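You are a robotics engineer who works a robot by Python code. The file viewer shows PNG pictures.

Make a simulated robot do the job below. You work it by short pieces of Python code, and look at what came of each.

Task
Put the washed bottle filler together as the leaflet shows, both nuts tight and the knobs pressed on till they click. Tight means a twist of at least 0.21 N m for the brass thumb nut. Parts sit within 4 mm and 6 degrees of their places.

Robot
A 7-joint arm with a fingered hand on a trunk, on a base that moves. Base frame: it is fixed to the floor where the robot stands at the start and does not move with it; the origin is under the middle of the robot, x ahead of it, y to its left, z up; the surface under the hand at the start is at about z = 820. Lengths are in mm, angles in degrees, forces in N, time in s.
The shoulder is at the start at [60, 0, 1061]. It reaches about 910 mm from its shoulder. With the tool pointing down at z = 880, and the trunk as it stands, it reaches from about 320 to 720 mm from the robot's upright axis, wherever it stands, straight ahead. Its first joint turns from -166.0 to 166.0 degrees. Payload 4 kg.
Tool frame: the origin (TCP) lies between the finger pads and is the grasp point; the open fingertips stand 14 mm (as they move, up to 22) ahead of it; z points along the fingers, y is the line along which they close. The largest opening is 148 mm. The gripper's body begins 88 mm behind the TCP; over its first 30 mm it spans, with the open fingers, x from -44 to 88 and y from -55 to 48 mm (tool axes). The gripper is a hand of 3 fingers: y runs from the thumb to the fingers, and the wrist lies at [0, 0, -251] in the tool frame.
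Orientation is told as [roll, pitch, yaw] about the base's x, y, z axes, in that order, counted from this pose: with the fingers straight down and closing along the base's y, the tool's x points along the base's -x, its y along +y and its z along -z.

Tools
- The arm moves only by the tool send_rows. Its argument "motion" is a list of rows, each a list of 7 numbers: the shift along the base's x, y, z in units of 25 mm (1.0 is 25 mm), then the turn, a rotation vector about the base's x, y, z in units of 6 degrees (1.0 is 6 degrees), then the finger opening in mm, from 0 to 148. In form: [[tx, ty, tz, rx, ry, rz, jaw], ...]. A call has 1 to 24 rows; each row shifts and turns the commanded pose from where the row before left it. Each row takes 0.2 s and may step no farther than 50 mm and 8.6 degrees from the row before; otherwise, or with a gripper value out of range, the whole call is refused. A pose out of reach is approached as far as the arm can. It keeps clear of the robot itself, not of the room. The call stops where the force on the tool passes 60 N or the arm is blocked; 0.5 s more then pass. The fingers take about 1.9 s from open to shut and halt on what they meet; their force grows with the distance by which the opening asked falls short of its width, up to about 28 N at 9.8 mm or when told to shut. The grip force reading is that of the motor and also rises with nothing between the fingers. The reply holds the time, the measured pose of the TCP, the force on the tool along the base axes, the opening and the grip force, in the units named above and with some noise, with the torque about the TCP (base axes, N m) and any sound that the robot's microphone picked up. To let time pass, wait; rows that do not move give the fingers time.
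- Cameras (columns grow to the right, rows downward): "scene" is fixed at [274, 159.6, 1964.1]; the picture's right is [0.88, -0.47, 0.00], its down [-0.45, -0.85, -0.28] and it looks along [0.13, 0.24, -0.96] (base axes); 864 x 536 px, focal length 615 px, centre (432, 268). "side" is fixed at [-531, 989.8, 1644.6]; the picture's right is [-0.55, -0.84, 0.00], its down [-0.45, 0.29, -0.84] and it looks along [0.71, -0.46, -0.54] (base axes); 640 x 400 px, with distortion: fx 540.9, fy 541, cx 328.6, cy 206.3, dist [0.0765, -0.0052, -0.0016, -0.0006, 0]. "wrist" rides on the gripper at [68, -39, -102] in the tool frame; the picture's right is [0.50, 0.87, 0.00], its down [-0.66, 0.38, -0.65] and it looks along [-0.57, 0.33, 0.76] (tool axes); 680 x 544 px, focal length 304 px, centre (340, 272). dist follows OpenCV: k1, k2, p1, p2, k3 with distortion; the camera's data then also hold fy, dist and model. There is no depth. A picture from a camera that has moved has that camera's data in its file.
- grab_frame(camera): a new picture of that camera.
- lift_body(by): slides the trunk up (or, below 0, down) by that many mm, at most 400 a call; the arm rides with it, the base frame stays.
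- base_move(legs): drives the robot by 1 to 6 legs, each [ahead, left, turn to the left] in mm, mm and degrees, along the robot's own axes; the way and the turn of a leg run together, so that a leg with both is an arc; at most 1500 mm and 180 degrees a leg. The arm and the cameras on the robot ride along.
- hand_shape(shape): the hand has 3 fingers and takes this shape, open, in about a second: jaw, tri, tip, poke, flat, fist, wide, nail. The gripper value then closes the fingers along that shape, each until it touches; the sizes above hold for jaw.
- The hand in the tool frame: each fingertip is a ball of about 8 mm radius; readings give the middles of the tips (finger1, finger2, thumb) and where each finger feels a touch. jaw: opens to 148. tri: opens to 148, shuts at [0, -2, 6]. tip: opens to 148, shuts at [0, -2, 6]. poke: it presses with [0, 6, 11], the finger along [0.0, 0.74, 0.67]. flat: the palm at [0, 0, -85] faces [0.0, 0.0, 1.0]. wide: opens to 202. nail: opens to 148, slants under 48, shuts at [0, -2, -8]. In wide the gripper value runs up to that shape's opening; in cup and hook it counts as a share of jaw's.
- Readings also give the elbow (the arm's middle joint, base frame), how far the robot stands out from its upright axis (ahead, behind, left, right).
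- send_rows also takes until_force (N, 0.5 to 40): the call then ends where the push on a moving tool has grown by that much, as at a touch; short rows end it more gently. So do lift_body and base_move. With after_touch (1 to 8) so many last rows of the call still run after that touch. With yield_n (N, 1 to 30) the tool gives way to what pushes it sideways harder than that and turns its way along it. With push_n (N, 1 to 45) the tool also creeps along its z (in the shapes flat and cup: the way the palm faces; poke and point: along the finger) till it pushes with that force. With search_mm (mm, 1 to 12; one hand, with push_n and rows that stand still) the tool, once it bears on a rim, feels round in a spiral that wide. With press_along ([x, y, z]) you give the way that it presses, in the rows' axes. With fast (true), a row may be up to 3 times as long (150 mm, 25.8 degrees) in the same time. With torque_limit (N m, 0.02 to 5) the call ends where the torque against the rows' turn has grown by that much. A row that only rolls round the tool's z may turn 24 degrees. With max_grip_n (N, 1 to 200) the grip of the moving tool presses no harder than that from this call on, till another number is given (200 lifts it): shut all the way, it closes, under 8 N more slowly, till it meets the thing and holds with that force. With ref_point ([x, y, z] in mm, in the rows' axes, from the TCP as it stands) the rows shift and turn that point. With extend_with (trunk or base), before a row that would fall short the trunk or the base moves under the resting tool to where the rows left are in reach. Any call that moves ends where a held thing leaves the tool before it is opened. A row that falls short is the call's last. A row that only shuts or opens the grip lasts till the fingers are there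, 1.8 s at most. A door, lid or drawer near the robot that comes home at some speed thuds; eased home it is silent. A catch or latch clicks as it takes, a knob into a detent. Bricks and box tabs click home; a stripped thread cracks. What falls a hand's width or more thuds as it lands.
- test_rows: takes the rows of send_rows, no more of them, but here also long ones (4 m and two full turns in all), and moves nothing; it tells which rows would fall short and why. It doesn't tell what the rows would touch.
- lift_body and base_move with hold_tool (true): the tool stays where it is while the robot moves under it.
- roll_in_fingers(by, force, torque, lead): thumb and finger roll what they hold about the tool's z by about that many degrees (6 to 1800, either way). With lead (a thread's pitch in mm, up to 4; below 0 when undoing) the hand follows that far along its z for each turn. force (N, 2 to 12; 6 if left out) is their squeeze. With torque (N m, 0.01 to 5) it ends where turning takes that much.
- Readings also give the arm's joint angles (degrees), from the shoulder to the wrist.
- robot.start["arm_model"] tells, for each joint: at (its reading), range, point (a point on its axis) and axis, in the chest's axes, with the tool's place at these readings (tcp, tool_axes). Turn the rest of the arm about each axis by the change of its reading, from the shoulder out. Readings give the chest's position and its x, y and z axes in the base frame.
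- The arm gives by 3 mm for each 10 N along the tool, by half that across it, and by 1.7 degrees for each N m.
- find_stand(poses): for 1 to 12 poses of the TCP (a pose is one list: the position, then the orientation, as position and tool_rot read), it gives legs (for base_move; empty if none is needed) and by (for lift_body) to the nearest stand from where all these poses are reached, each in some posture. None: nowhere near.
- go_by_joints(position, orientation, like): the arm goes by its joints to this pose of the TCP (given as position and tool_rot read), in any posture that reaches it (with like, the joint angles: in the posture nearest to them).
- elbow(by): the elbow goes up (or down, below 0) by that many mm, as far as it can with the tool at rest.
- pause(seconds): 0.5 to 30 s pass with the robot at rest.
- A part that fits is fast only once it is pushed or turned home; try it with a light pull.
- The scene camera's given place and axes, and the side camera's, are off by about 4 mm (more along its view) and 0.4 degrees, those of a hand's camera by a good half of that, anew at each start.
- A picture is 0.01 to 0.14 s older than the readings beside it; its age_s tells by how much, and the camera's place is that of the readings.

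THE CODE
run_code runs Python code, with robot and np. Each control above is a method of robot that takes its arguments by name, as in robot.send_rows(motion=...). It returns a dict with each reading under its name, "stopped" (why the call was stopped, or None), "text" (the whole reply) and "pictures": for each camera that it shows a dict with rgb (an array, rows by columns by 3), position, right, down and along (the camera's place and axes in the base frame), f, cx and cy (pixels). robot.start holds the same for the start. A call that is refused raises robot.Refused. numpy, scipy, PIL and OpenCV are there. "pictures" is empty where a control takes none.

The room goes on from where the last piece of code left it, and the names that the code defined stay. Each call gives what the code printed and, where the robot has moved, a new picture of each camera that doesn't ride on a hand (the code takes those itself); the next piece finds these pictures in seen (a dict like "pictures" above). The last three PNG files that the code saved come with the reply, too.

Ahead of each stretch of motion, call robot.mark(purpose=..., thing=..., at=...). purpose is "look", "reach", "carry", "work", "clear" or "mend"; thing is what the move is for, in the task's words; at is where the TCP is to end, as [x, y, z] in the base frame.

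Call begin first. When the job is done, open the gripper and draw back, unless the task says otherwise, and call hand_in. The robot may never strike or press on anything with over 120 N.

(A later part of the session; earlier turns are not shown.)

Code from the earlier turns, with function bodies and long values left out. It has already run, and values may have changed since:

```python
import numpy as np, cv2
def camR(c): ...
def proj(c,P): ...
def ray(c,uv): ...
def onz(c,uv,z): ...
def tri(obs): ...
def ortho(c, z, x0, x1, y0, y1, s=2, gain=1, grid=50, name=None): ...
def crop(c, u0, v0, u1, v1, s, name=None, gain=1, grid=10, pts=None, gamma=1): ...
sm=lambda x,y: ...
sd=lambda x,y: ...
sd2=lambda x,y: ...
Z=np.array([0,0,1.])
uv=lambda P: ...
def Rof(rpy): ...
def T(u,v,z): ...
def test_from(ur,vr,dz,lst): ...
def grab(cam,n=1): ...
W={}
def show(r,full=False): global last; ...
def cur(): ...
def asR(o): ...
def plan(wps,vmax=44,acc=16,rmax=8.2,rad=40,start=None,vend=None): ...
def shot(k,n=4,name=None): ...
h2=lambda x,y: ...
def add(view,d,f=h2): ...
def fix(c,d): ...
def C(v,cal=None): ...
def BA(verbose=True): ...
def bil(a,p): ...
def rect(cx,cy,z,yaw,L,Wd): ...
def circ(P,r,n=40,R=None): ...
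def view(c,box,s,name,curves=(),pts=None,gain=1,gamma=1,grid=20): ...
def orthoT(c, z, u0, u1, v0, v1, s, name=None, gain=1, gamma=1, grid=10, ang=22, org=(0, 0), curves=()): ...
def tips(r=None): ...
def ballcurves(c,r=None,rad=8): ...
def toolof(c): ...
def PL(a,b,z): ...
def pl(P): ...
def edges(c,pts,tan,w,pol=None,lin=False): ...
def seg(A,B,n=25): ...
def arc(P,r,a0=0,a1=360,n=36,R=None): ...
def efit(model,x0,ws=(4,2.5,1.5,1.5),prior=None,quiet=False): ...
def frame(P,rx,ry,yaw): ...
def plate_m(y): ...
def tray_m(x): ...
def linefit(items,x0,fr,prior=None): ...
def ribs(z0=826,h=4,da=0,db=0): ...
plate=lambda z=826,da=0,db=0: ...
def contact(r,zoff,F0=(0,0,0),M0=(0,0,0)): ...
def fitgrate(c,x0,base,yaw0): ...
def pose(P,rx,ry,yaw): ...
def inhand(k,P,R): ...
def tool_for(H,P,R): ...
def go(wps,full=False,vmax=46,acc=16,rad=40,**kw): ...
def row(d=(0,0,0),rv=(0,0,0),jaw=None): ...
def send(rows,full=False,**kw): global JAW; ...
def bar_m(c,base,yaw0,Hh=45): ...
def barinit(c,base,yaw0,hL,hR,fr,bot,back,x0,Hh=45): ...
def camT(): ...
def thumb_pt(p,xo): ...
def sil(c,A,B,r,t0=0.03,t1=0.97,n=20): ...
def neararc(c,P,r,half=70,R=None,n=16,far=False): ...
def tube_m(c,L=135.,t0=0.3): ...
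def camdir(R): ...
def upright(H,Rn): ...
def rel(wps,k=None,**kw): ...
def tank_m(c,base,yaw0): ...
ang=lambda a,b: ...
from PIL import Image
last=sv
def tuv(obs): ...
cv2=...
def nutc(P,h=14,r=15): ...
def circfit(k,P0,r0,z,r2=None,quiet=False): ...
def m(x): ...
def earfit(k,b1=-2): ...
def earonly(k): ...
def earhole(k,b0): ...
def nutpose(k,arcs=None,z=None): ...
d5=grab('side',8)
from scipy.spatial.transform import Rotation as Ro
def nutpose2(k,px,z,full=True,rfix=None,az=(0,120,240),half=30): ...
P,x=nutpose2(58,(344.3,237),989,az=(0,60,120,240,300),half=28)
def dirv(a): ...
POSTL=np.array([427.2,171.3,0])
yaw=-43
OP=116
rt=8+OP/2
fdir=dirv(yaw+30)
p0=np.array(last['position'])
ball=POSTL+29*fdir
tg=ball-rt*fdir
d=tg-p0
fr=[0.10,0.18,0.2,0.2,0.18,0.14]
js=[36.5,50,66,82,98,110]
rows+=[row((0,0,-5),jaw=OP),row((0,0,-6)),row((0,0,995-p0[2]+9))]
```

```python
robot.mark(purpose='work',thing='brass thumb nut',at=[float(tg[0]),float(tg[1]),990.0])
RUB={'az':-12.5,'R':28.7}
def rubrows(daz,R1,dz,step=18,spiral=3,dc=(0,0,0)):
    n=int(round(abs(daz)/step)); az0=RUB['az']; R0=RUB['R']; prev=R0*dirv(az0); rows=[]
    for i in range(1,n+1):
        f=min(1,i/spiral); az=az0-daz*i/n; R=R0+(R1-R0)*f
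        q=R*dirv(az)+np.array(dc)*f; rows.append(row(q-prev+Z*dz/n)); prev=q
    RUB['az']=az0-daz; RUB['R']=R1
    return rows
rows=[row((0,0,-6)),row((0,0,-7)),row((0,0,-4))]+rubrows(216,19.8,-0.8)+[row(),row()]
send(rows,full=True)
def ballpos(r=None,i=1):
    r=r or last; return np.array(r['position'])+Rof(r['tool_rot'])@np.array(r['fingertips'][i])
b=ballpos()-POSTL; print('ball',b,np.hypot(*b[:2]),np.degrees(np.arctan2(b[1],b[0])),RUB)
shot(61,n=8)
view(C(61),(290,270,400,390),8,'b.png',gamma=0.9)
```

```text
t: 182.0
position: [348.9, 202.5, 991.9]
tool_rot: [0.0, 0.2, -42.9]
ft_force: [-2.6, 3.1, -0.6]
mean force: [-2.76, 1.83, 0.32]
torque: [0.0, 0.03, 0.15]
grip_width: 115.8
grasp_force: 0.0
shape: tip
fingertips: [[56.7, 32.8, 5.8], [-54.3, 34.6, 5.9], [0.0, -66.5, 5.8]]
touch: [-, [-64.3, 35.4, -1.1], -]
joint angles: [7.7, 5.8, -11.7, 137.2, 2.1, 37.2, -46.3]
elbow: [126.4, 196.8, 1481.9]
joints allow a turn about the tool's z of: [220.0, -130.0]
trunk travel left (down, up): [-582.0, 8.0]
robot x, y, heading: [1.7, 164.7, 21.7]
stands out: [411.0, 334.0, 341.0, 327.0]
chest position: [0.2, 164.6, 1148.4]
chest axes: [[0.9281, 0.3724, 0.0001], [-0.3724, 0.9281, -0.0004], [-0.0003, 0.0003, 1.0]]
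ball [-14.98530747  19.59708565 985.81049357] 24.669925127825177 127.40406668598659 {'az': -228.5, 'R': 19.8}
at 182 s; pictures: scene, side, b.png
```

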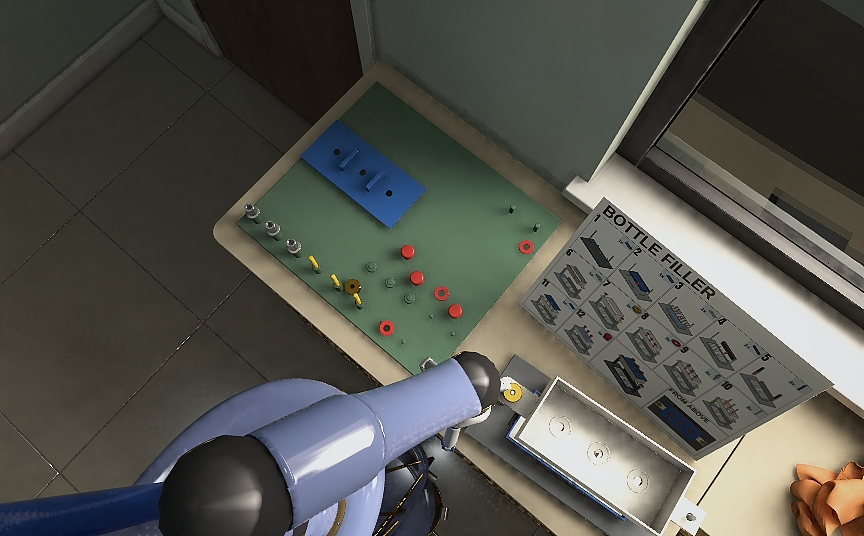

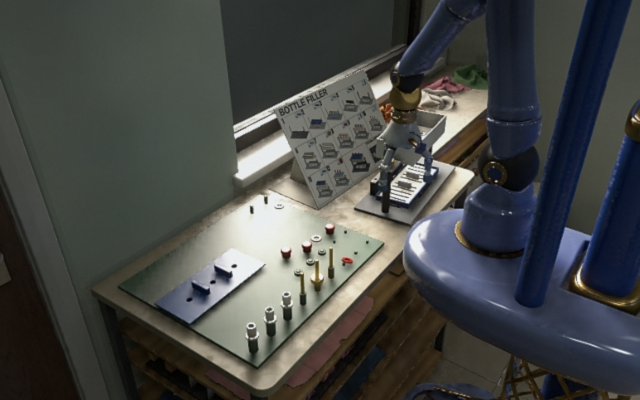

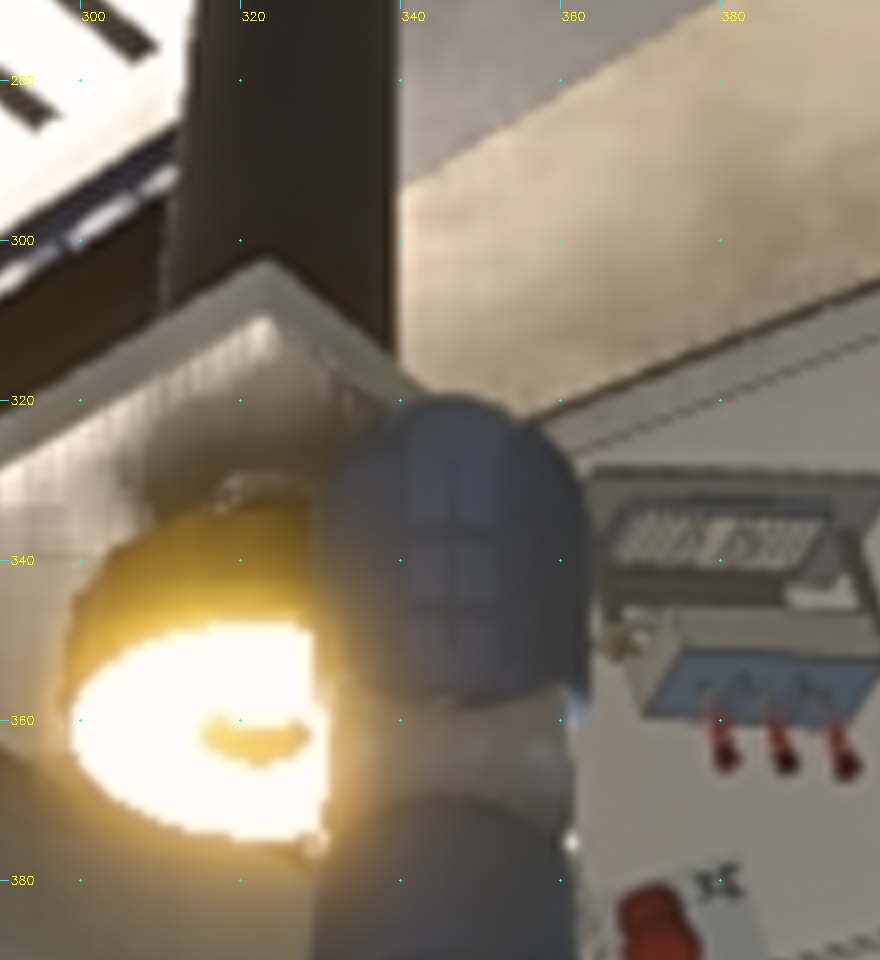

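```python
rows=rubrows(504,19.3,-1.5,step=21)
send(rows,full=True)
b=ballpos()-POSTL; print('ball',b,np.hypot(*b[:2]),np.degrees(np.arctan2(b[1],b[0])),RUB)
shot(62,n=8)
view(C(62),(290,265,400,385),8,'b.png',gamma=1.3)
d5=grab('side',8); crop(C(d5),365,135,415,185,16,'a.png')
```

```text
t: 187.3
position: [382.7, 182.0, 989.1]
tool_rot: [0.0, 0.3, -42.9]
ft_force: [3.2, 0.7, 0.0]
torque: [-0.03, -0.02, 0.06]
grip_width: 117.5
grasp_force: 0.1
shape: tip
fingertips: [[56.7, 32.8, 5.8], [-58.1, 33.8, 5.3], [0.0, -66.5, 5.8]]
touch: [-, [-53.5, 30.1, 5.6], -]
joint angles: [11.7, 10.9, -11.9, 131.0, 3.8, 38.5, -51.5]
elbow: [157.2, 196.6, 1469.1]
joints allow a turn about the tool's z of: [280.0, -130.0]
trunk travel left (down, up): [-582.0, 8.0]
robot x, y, heading: [1.7, 164.7, 21.7]
stands out: [436.0, 334.0, 341.0, 327.0]
chest position: [0.8, 164.4, 1148.4]
chest axes: [[0.9281, 0.3723, -0.0003], [-0.3723, 0.9281, -0.0001], [0.0002, 0.0002, 1.0]]
ball [ 21.04819587  -4.07049995 983.49586315] 21.43817900616512 -10.94528720865327 {'az': -732.5, 'R': 19.3}
at 187 s; pictures: scene, side, b.png, a.png
```

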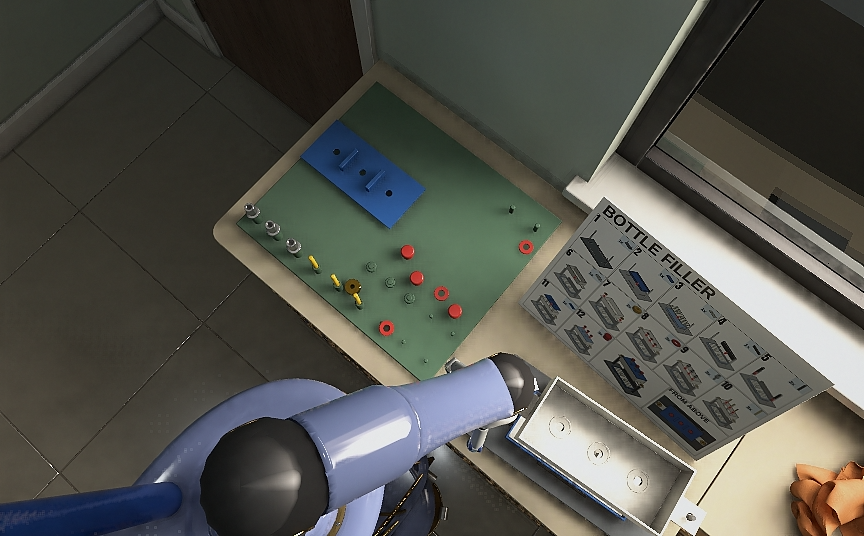

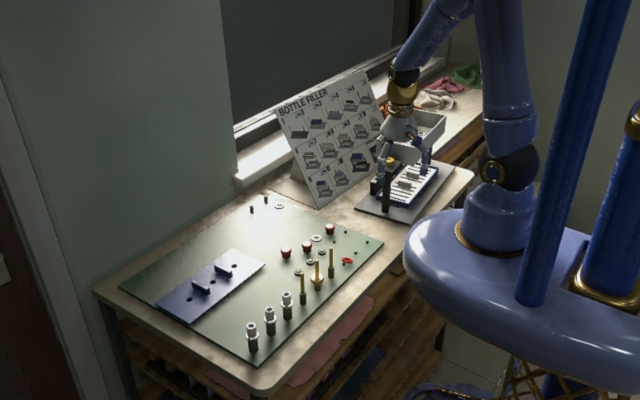

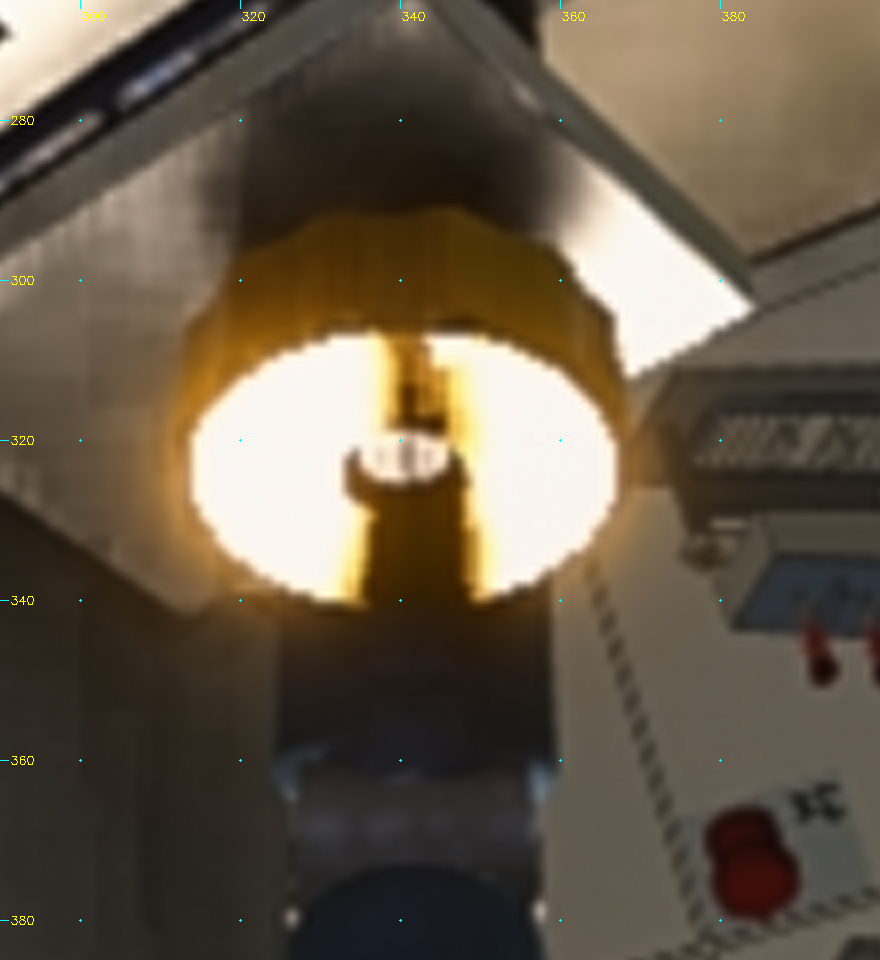

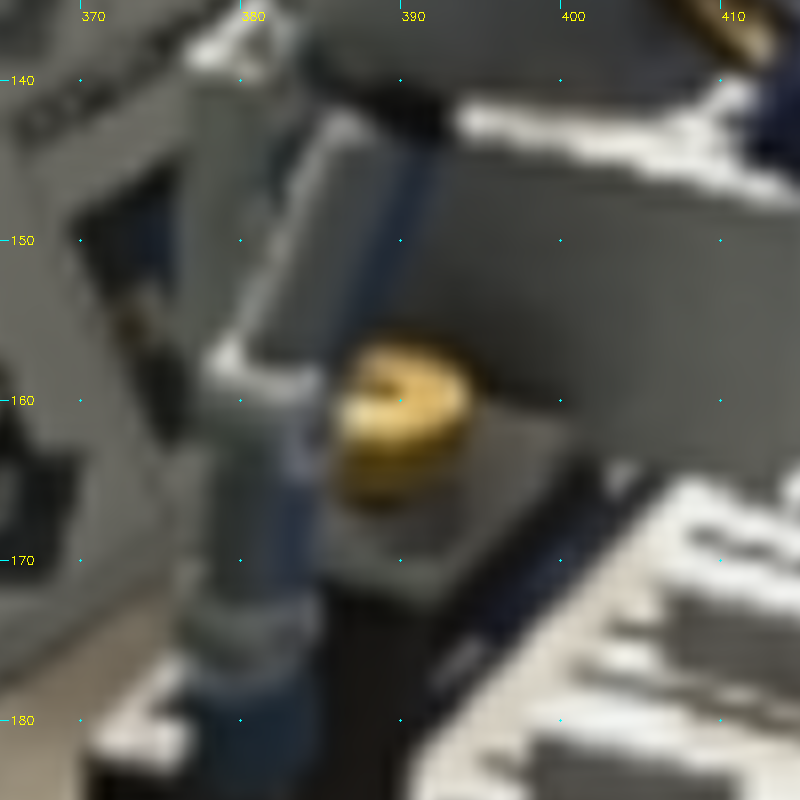

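```python
def unroll(k,P,r=15,z0=-13,z1=2,s=6):
    c=C(k); p,Rt=toolof(W[k]); cd=np.array(c['position'])-P; a0=np.degrees(np.arctan2(cd[1],cd[0]))
    A=np.arange(100,240,0.2); Zs=np.arange(z1,z0,-0.05)
    AA,ZZ=np.meshgrid(np.radians(A),Zs)
    Q=np.stack([P[0]+r*np.cos(AA),P[1]+r*np.sin(AA),P[2]+ZZ],-1).reshape(-1,3)
    q=proj(c,Q).reshape(len(Zs),len(A),2).astype('float32')
    im=cv2.remap(W[k]['f32'].astype('float32'),q[...,0],q[...,1],cv2.INTER_CUBIC)
    im=(255*(np.clip(im,0,255)/255)**0.7).astype('uint8').copy()
    for a in range(100,240,10): cv2.putText(im,str(a),(int((a-100)/0.2),12),0,0.35,(0,255,255),1)
    cv2.putText(im,str(k),(5,40),0,0.7,(255,0,255),2)
    return im
P60,_=nutpose2(60,(342,286.5),989.5,az=(0,60,120,240,300),half=28)
P62,_=nutpose2(62,(340.5,324),989.5,az=(0,60,120,240,300),half=28)
send(rubrows(10,19.3,0,step=10)+[row(),row()],full=True)
shot(63,n=8)
P63,_=nutpose2(63,(344,325),989.5,az=(0,60,120,240,300),half=28)
P58,_=nutpose2(58,(344.3,237),989.5,az=(0,60,120,240,300),half=28)
Image.fromarray(np.vstack([unroll(58,P58),unroll(60,P60),unroll(62,P62),unroll(63,P63)])).save('a.png')
view(C(63),(290,265,400,385),8,'b.png',gamma=1.0)
```

```text
fit [ 4.2813e+02  1.7209e+02  1.0000e-02 -5.1000e-01  1.4210e+01] inl 70/70 med 0.08
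60 pl [  2.38 160.08 989.5 ] tool [-33.19  19.09  21.41] r 14.21
fit [ 4.2636e+02  1.7233e+02 -2.5000e-01 -2.7000e-01  1.4030e+01] inl 68/70 med 0.12
62 pl [9.100e-01 1.611e+02 9.895e+02] tool [-39.75  21.95   0.41] r 14.03
t: 188.0
position: [382.9, 179.9, 990.4]
tool_rot: [0.1, 0.2, -42.9]
ft_force: [3.5, 1.0, 0.2]
mean force: [2.69, 1.28, 0.22]
torque: [0.03, -0.02, 0.11]
grip_width: 117.1
grasp_force: 0.0
shape: tip
fingertips: [[56.7, 32.8, 5.8], [-58.2, 34.0, 5.9], [0.0, -66.5, 5.8]]
touch: [-, [-53.8, 30.0, 5.8], -]
joint angles: [12.0, 10.8, -12.0, 131.2, 3.8, 38.3, -52.1]
elbow: [154.8, 197.1, 1470.5]
joints allow a turn about the tool's z of: [280.0, -130.0]
trunk travel left (down, up): [-582.0, 8.0]
robot x, y, heading: [1.7, 164.7, 21.7]
stands out: [434.0, 334.0, 341.0, 327.0]
chest position: [0.9, 164.4, 1148.5]
chest axes: [[0.9281, 0.3723, -0.0003], [-0.3723, 0.9281, 0.0], [0.0003, 0.0001, 1.0]]
fit [ 4.2573e+02  1.7097e+02 -1.1000e-01 -2.9000e-01  1.4070e+01] inl 69/70 med 0.10
63 pl [-2.7000e-01  1.6017e+02  9.8950e+02] tool [-38.01  24.75  -0.1 ] r 14.07
fit [ 4.2803e+02  1.7151e+02 -2.5000e-01  4.0000e-01  1.4240e+01] inl 70/70 med 0.06
58 pl [  2.03 159.6  989.5 ] tool [-2.18  2.54 18.78] r 14.24
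at 188 s; pictures: scene, side, a.png, b.png
```

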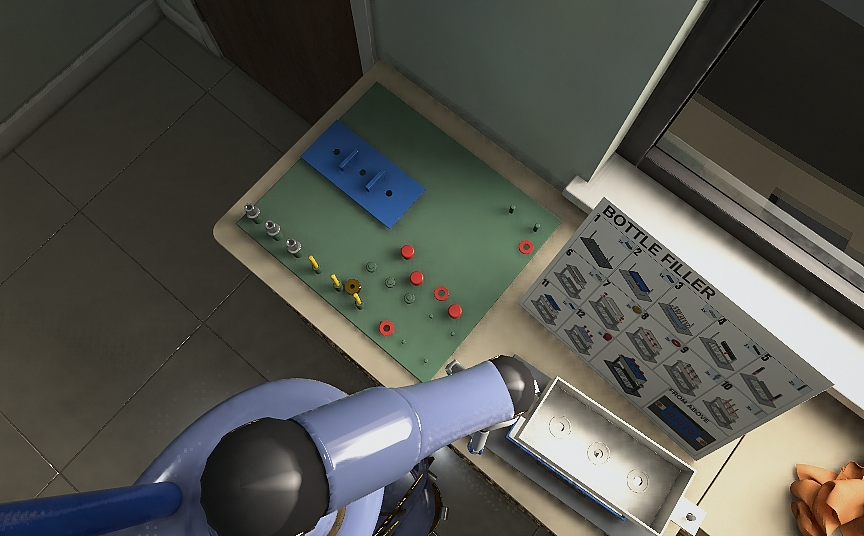

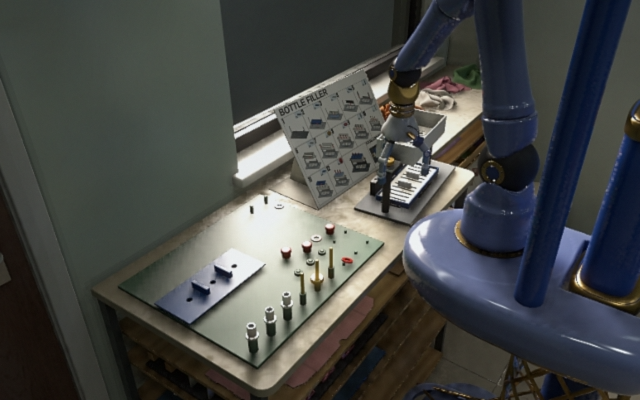

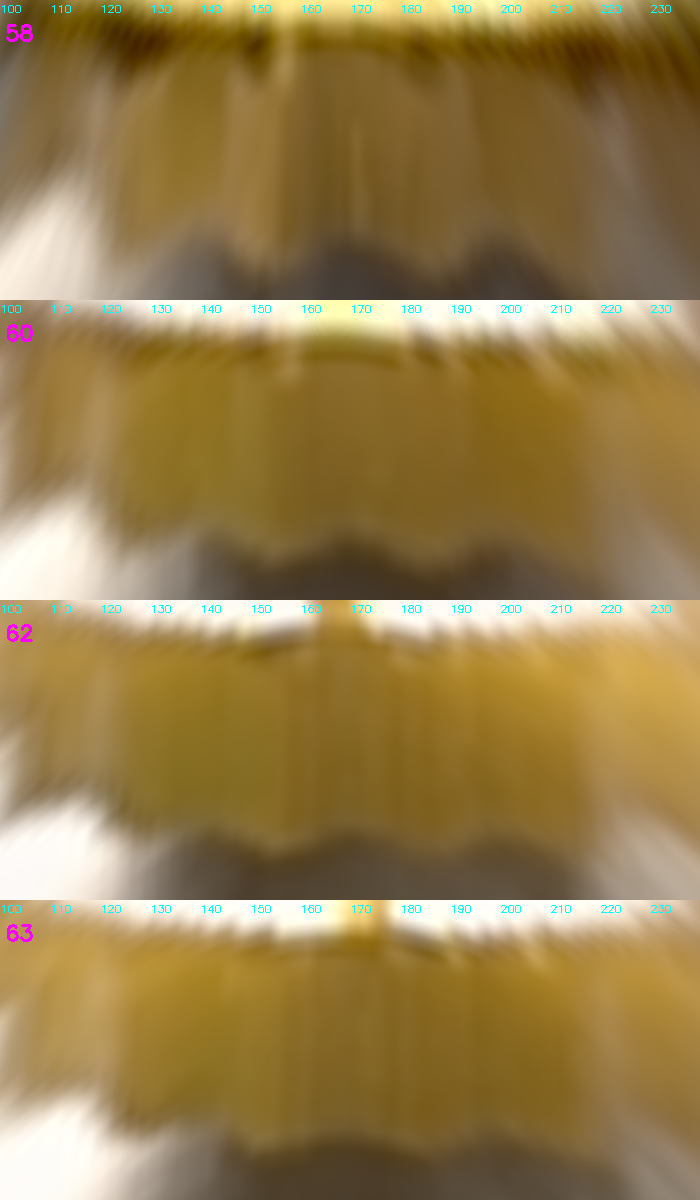

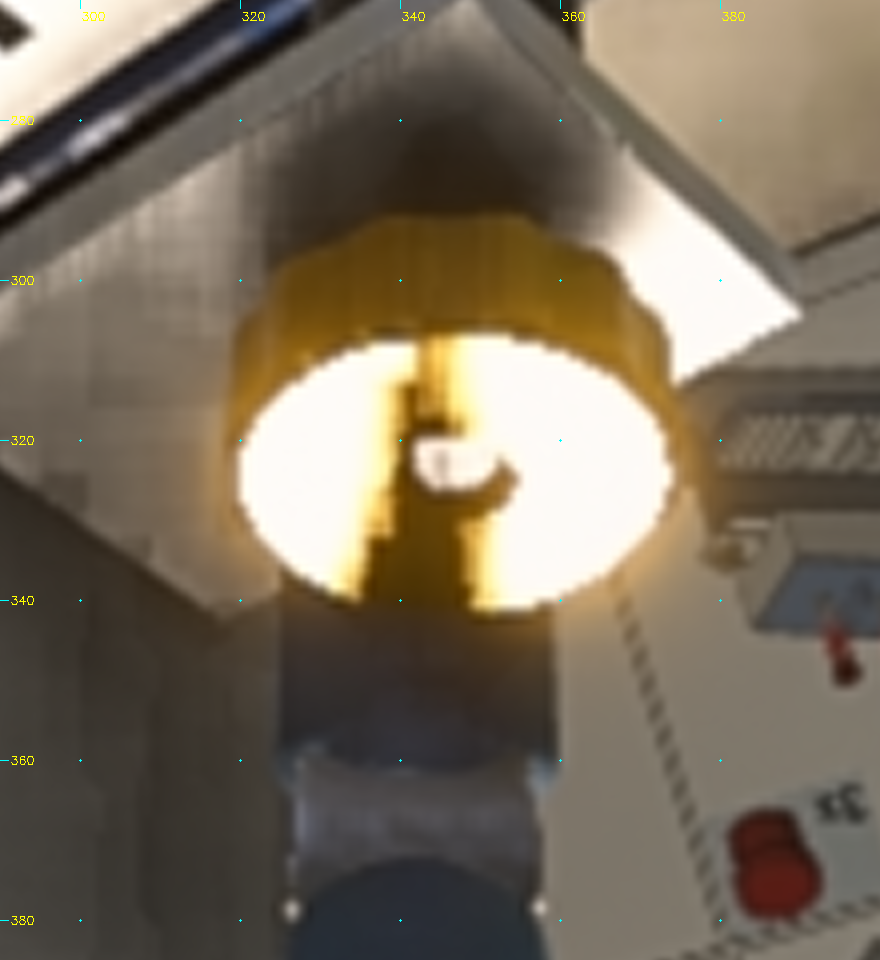

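```python
send(rubrows(48,15.3,0,step=12,spiral=2)+[row(),row()],full=True)
def rubinfo():
    b=ballpos()-POSTL; az=np.degrees(np.arctan2(b[1],b[0])); F=np.array(last.get('mean force',last['ft_force']))
    print('ball R %.1f az %.0f z %.1f'%(np.hypot(*b[:2]),az,b[2]),'cmd',RUB,'Fn %.1f Ft %.1f'%(F@dirv(az),F@dirv(az-90)))
rubinfo()
shot(64,n=8)
px=np.ravel(proj(C(64),P63))
P64,_=nutpose2(64,px,989.5,az=(0,60,120,240,300),half=28)
Image.fromarray(np.vstack([unroll(63,P63),unroll(64,P64)])).save('a.png')
view(C(64),(px[0]-55,px[1]-60,px[0]+55,px[1]+60),8,'b.png',gamma=1.0)
```

```text
t: 189.8
position: [369.7, 171.4, 990.5]
tool_rot: [0.1, 0.1, -43.5]
ft_force: [2.8, -4.5, -0.1]
mean force: [3.48, -3.36, -0.45]
torque: [-0.02, 0.0, -0.26]
grip_width: 116.8
grasp_force: 0.0
shape: tip
fingertips: [[56.7, 32.8, 5.8], [-58.8, 30.8, 5.5], [0.0, -66.5, 5.8]]
touch: [-, [-54.0, 33.5, 5.1], -]
joint angles: [12.8, 9.0, -12.7, 133.5, 3.3, 37.7, -52.6]
elbow: [143.5, 188.8, 1475.3]
joints allow a turn about the tool's z of: [280.0, -120.0]
trunk travel left (down, up): [-582.0, 8.0]
robot x, y, heading: [1.7, 164.7, 21.6]
stands out: [418.0, 334.0, 340.0, 327.0]
chest position: [1.4, 164.2, 1147.2]
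chest axes: [[0.9282, 0.3721, -0.0002], [-0.3721, 0.9282, 0.0005], [0.0004, -0.0004, 1.0]]
ball R 19.1 az -71 z 985.0 cmd {'az': -790.5, 'R': 15.3} Fn 4.3 Ft -2.2
fit [ 4.2587e+02  1.7076e+02  6.0000e-02 -2.5000e-01  1.4030e+01] inl 64/70 med 0.10
64 pl [-2.3000e-01  1.5992e+02  9.8950e+02] tool [-40.47  39.82   0.57] r 14.03
at 190 s; pictures: scene, side, a.png, b.png
```

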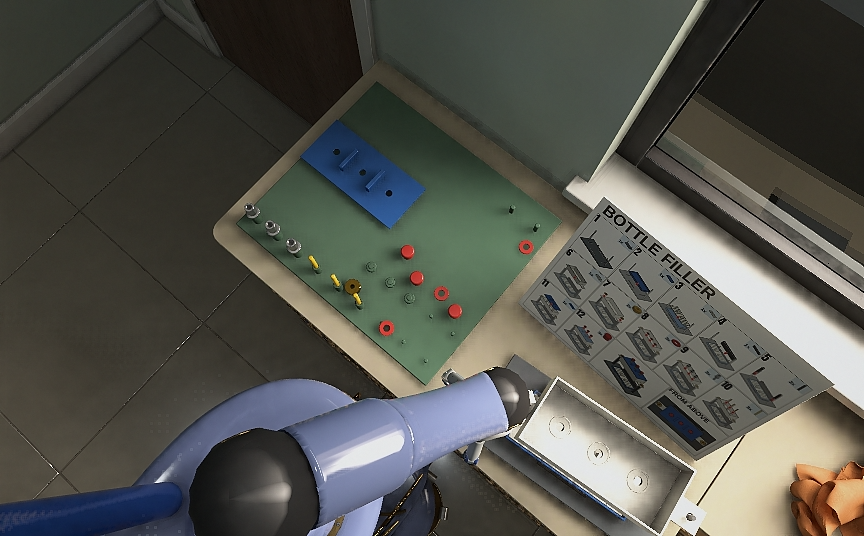

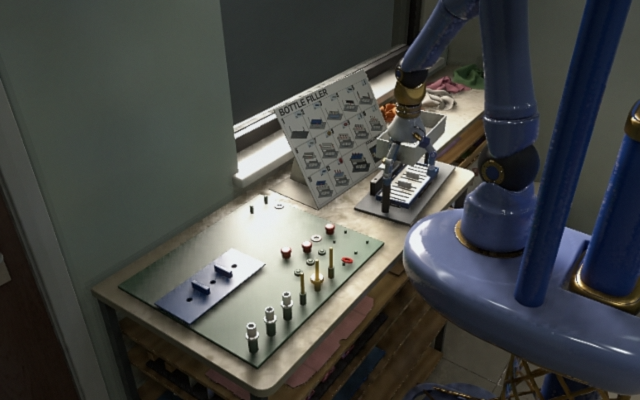

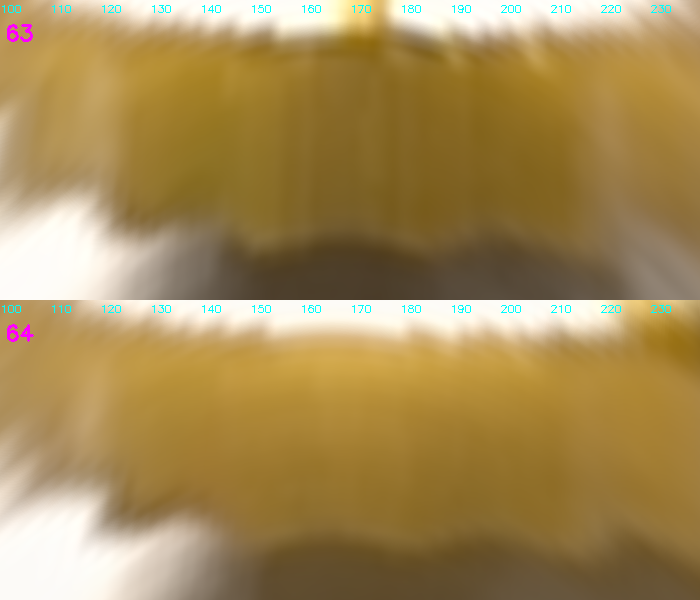

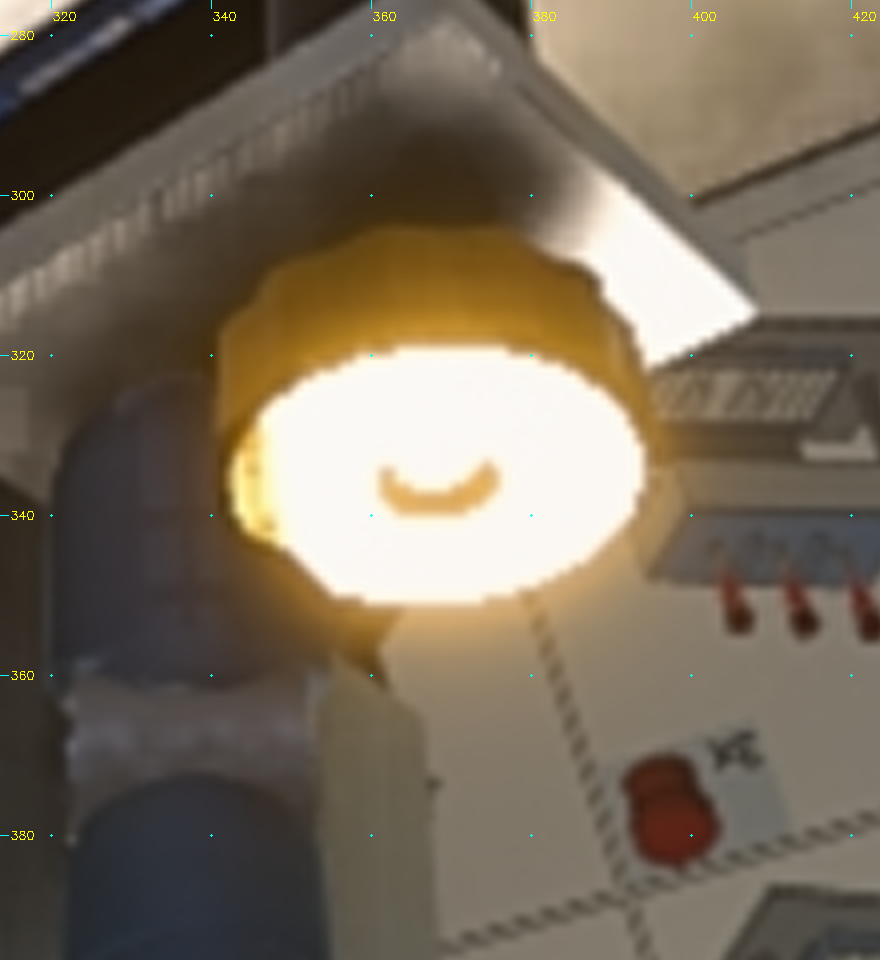

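```python
POSTL=np.array([426.6,171.2,0])
send(rubrows(50,11.0,0,step=12.5,spiral=2,dc=(-0.6,-0.1,0))+[row(),row()],full=True)
rubinfo()
shot(65,n=8)
px=np.ravel(proj(C(65),P63))
P65,_=nutpose2(65,px,989.5,az=(0,60,240,300,180),half=28)
Image.fromarray(np.vstack([unroll(63,P63),unroll(64,P64),unroll(65,P65)])).save('a.png')
view(C(65),(px[0]-55,px[1]-60,px[0]+55,px[1]+60),8,'b.png',gamma=1.0)
```

```text
t: 191.5
position: [353.3, 174.0, 991.6]
tool_rot: [0.2, 0.0, -44.2]
ft_force: [-7.5, -7.0, 3.8]
mean force: [-5.26, -7.67, 3.57]
torque: [0.0, -0.21, -0.59]
grip_width: 109.5
grasp_force: 0.1
shape: tip
fingertips: [[56.7, 32.8, 5.8], [-47.8, 26.8, 6.9], [0.0, -66.5, 5.8]]
touch: [-, [-51.6, 35.5, 0.0], -]
joint angles: [12.0, 6.7, -12.7, 136.3, 2.5, 37.1, -50.5]
elbow: [131.5, 192.3, 1477.9]
joints allow a turn about the tool's z of: [280.0, -120.0]
trunk travel left (down, up): [-582.0, 8.0]
robot x, y, heading: [1.6, 164.7, 21.7]
stands out: [401.0, 334.0, 340.0, 327.0]
chest position: [-0.9, 163.5, 1147.2]
chest axes: [[0.9281, 0.3723, 0.0012], [-0.3723, 0.9281, 0.0003], [-0.001, -0.0007, 1.0]]
ball R 23.3 az -151 z 984.8 cmd {'az': -840.5, 'R': 11.0} Fn 8.3 Ft -4.2
fit [422.91 172.46  -1.94  -3.52  12.99] inl 62/70 med 0.23
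65 pl [ -2.1  162.78 989.5 ] tool [-52.56  48.72   1.67] r 12.99
at 192 s; pictures: scene, side, a.png, b.png
```

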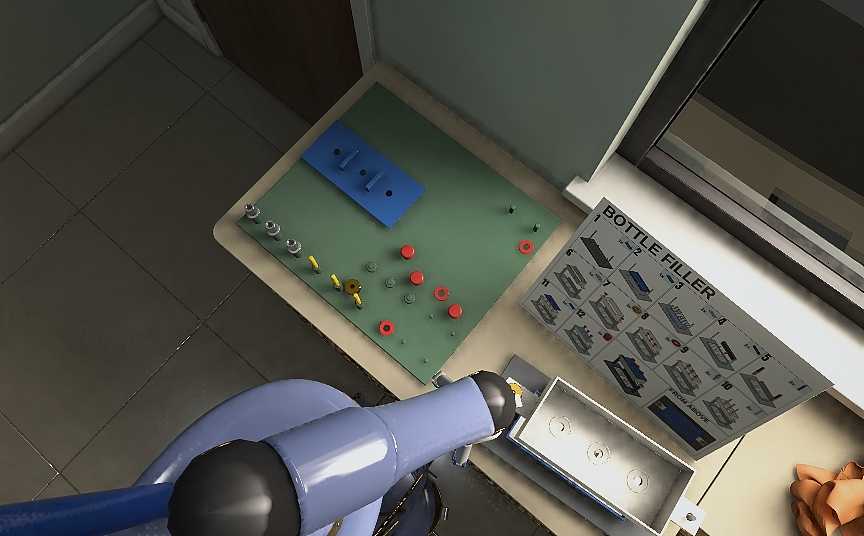

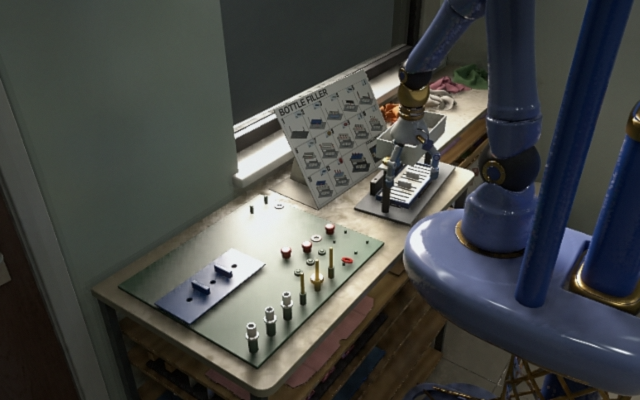

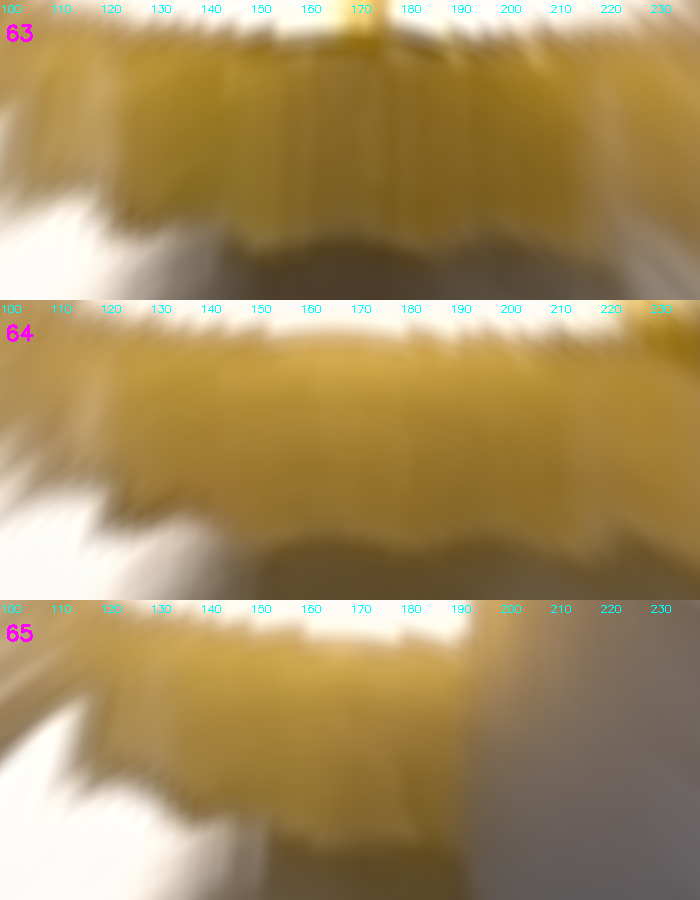

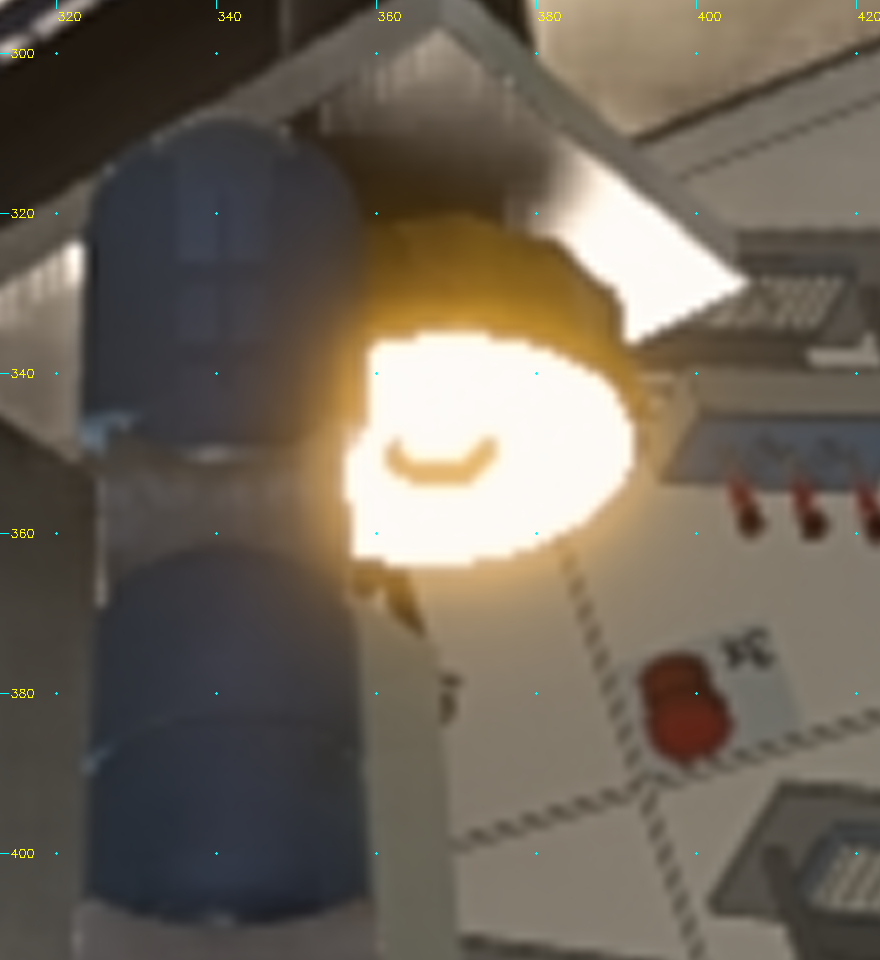

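```python
send(rubrows(612,11.8,-1.2,step=27.8,spiral=2)+[row(),row()],full=True)
rubinfo()
shot(66,n=8)
px=np.ravel(proj(C(66),P63))
P66,_=nutpose2(66,px,988,az=(0,60,120,240,300),half=28)
view(C(66),(px[0]-55,px[1]-60,px[0]+55,px[1]+60),8,'b.png',gamma=1.0)
d5=grab('side',8); crop(C(d5),365,135,415,185,16,'a.png')
```

```text
t: 197.0
position: [377.2, 185.2, 987.7]
tool_rot: [0.1, -0.2, -42.5]
ft_force: [7.7, 3.4, 0.7]
mean force: [5.97, 2.47, -0.08]
torque: [-0.01, -0.07, 0.27]
grip_width: 120.0
grasp_force: 0.0
shape: tip
fingertips: [[56.7, 32.8, 5.8], [-59.8, 38.8, 4.8], [0.0, -66.5, 5.8]]
touch: [-, [-56.4, 34.3, 4.9], -]
joint angles: [11.9, 10.0, -11.0, 132.5, 3.3, 37.5, -51.1]
elbow: [150.9, 193.7, 1471.1]
joints allow a turn about the tool's z of: [280.0, -130.0]
trunk travel left (down, up): [-582.0, 8.0]
robot x, y, heading: [1.8, 164.7, 21.7]
stands out: [436.0, 334.0, 341.0, 327.0]
chest position: [1.8, 164.9, 1147.8]
chest axes: [[0.9281, 0.3723, -0.0008], [-0.3723, 0.9281, -0.0001], [0.0008, 0.0004, 1.0]]
ball R 21.0 az 6 z 983.2 cmd {'az': -1452.5, 'R': 11.8} Fn 6.2 Ft -1.8
fit [425.55 172.03  -4.62  -1.47  14.46] inl 45/70 med 0.23
66 pl [6.000e-02 1.612e+02 9.880e+02] tool [-41.61  27.3   -0.63] r 14.46
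at 198 s; pictures: scene, side, b.png, a.png
```

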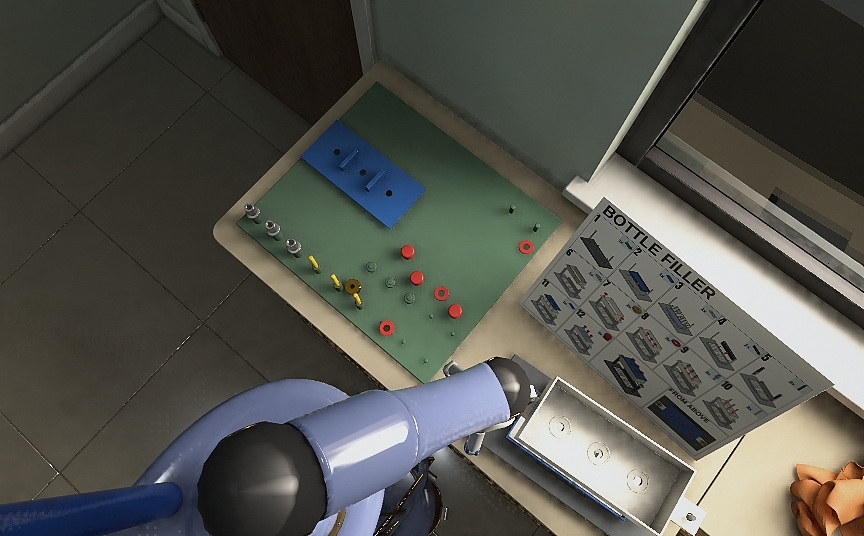

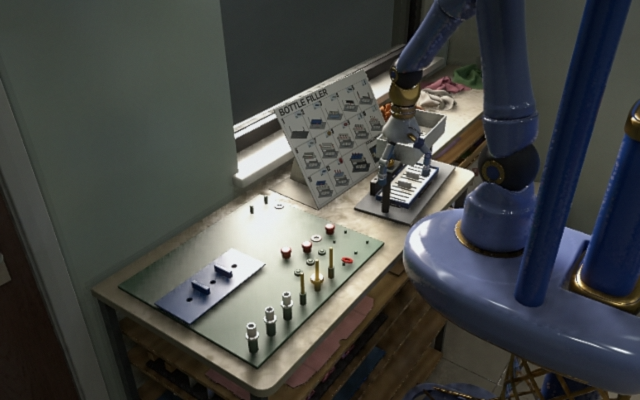

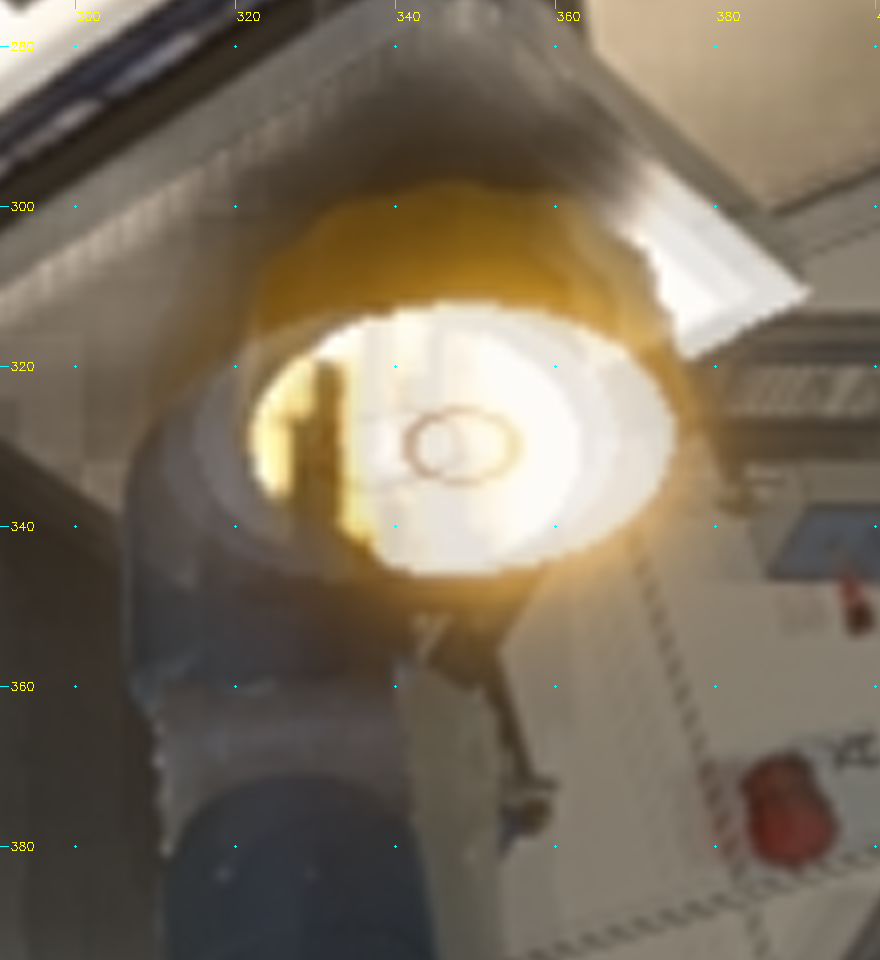

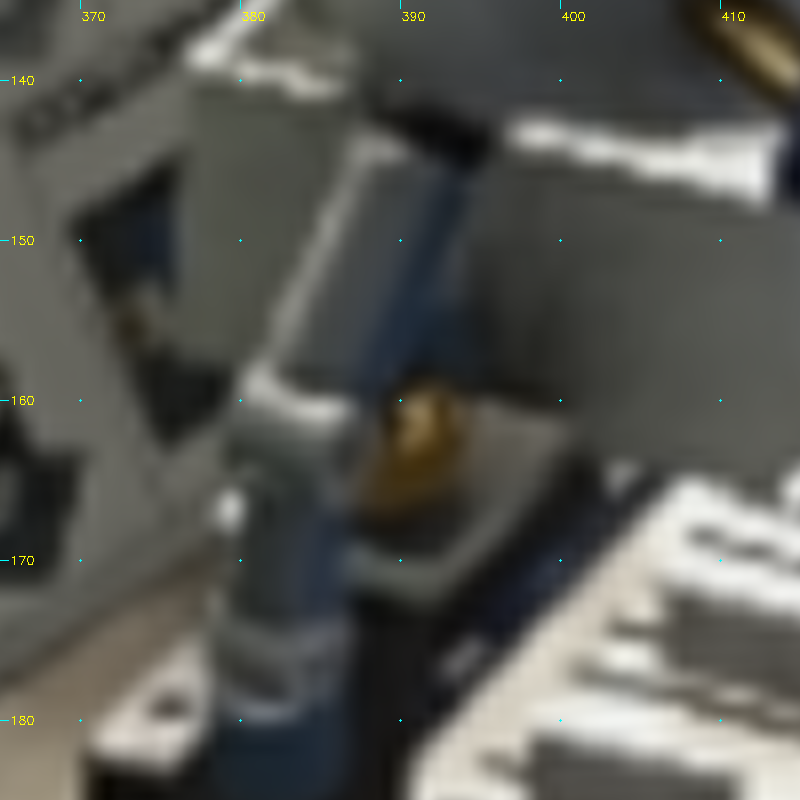

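```python
shot(66,n=8)
def earfit2(k,x0=(-20.5,177.0)):
    # silhouette: lower edges (z 962) of the near side and of the end
    c=C(k)
    def m(x): return [(c,seg(PL(x[0],135,962),PL(x[0],172,962))),(c,seg(PL(-14,x[1],962),PL(18,x[1],962)))]
    return efit(m,list(x0),ws=(4,2.5,1.5,1.5))
for k in (60,62,63,64,66):
    e=earfit2(k,(-17.5,176.5)); px=np.ravel(proj(C(k),P63))
    P,x=nutpose2(k,px,989.5,az=(0,60,300,120) if k==66 else (0,60,120,240,300),half=28)
    print('   ',k,'nut-ear',np.round(pl(P)[:2]-e,2))
px=np.ravel(proj(C(66),P63))
view(C(66),(px[0]-65,px[1]-70,px[0]+55,px[1]+50),8,'b.png',gamma=1.0,curves=[np.array([PL(e[0],135,962),PL(e[0],e[1],962),PL(20,e[1],962)]),circ(P,14.1)])
d5=grab('side',8); crop(C(d5),365,135,415,185,16,'a.png')
```

```text
fit [-16.24 176.42] inl 45/50 med 0.11
fit [ 4.2813e+02  1.7209e+02  1.0000e-02 -5.1000e-01  1.4210e+01] inl 70/70 med 0.08
60 pl [  2.38 160.08 989.5 ] tool [-33.19  19.09  21.41] r 14.21
    60 nut-ear [ 18.62 -16.34]
fit [-18.06 176.65] inl 41/50 med 0.08
fit [ 4.2636e+02  1.7233e+02 -2.6000e-01 -2.7000e-01  1.4040e+01] inl 68/70 med 0.11
62 pl [9.100e-01 1.611e+02 9.895e+02] tool [-39.75  21.95   0.41] r 14.04
    62 nut-ear [ 18.97 -15.55]
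fit [-18.15 175.72] inl 46/50 med 0.08
fit [ 4.2573e+02  1.7097e+02 -1.2000e-01 -2.9000e-01  1.4070e+01] inl 69/70 med 0.10
63 pl [-2.7000e-01  1.6017e+02  9.8950e+02] tool [-38.    24.76  -0.1 ] r 14.07
    63 nut-ear [ 17.88 -15.55]
fit [-17.68 175.35] inl 44/50 med 0.08
fit [ 4.2587e+02  1.7076e+02  6.0000e-02 -2.5000e-01  1.4030e+01] inl 64/70 med 0.10
64 pl [-2.3000e-01  1.5992e+02  9.8950e+02] tool [-40.47  39.82   0.57] r 14.03
    64 nut-ear [ 17.45 -15.43]
fit [-18.53 176.26] inl 45/50 med 0.09
fit [4.2215e+02 1.7194e+02 3.0000e-02 2.7000e-01 1.3650e+01] inl 49/56 med 0.14
66 pl [ -3.01 162.67 989.5 ] tool [-38.5   26.09  -2.2 ] r 13.65
    66 nut-ear [ 15.52 -13.59]
at 198 s; pictures: b.png, a.png
```

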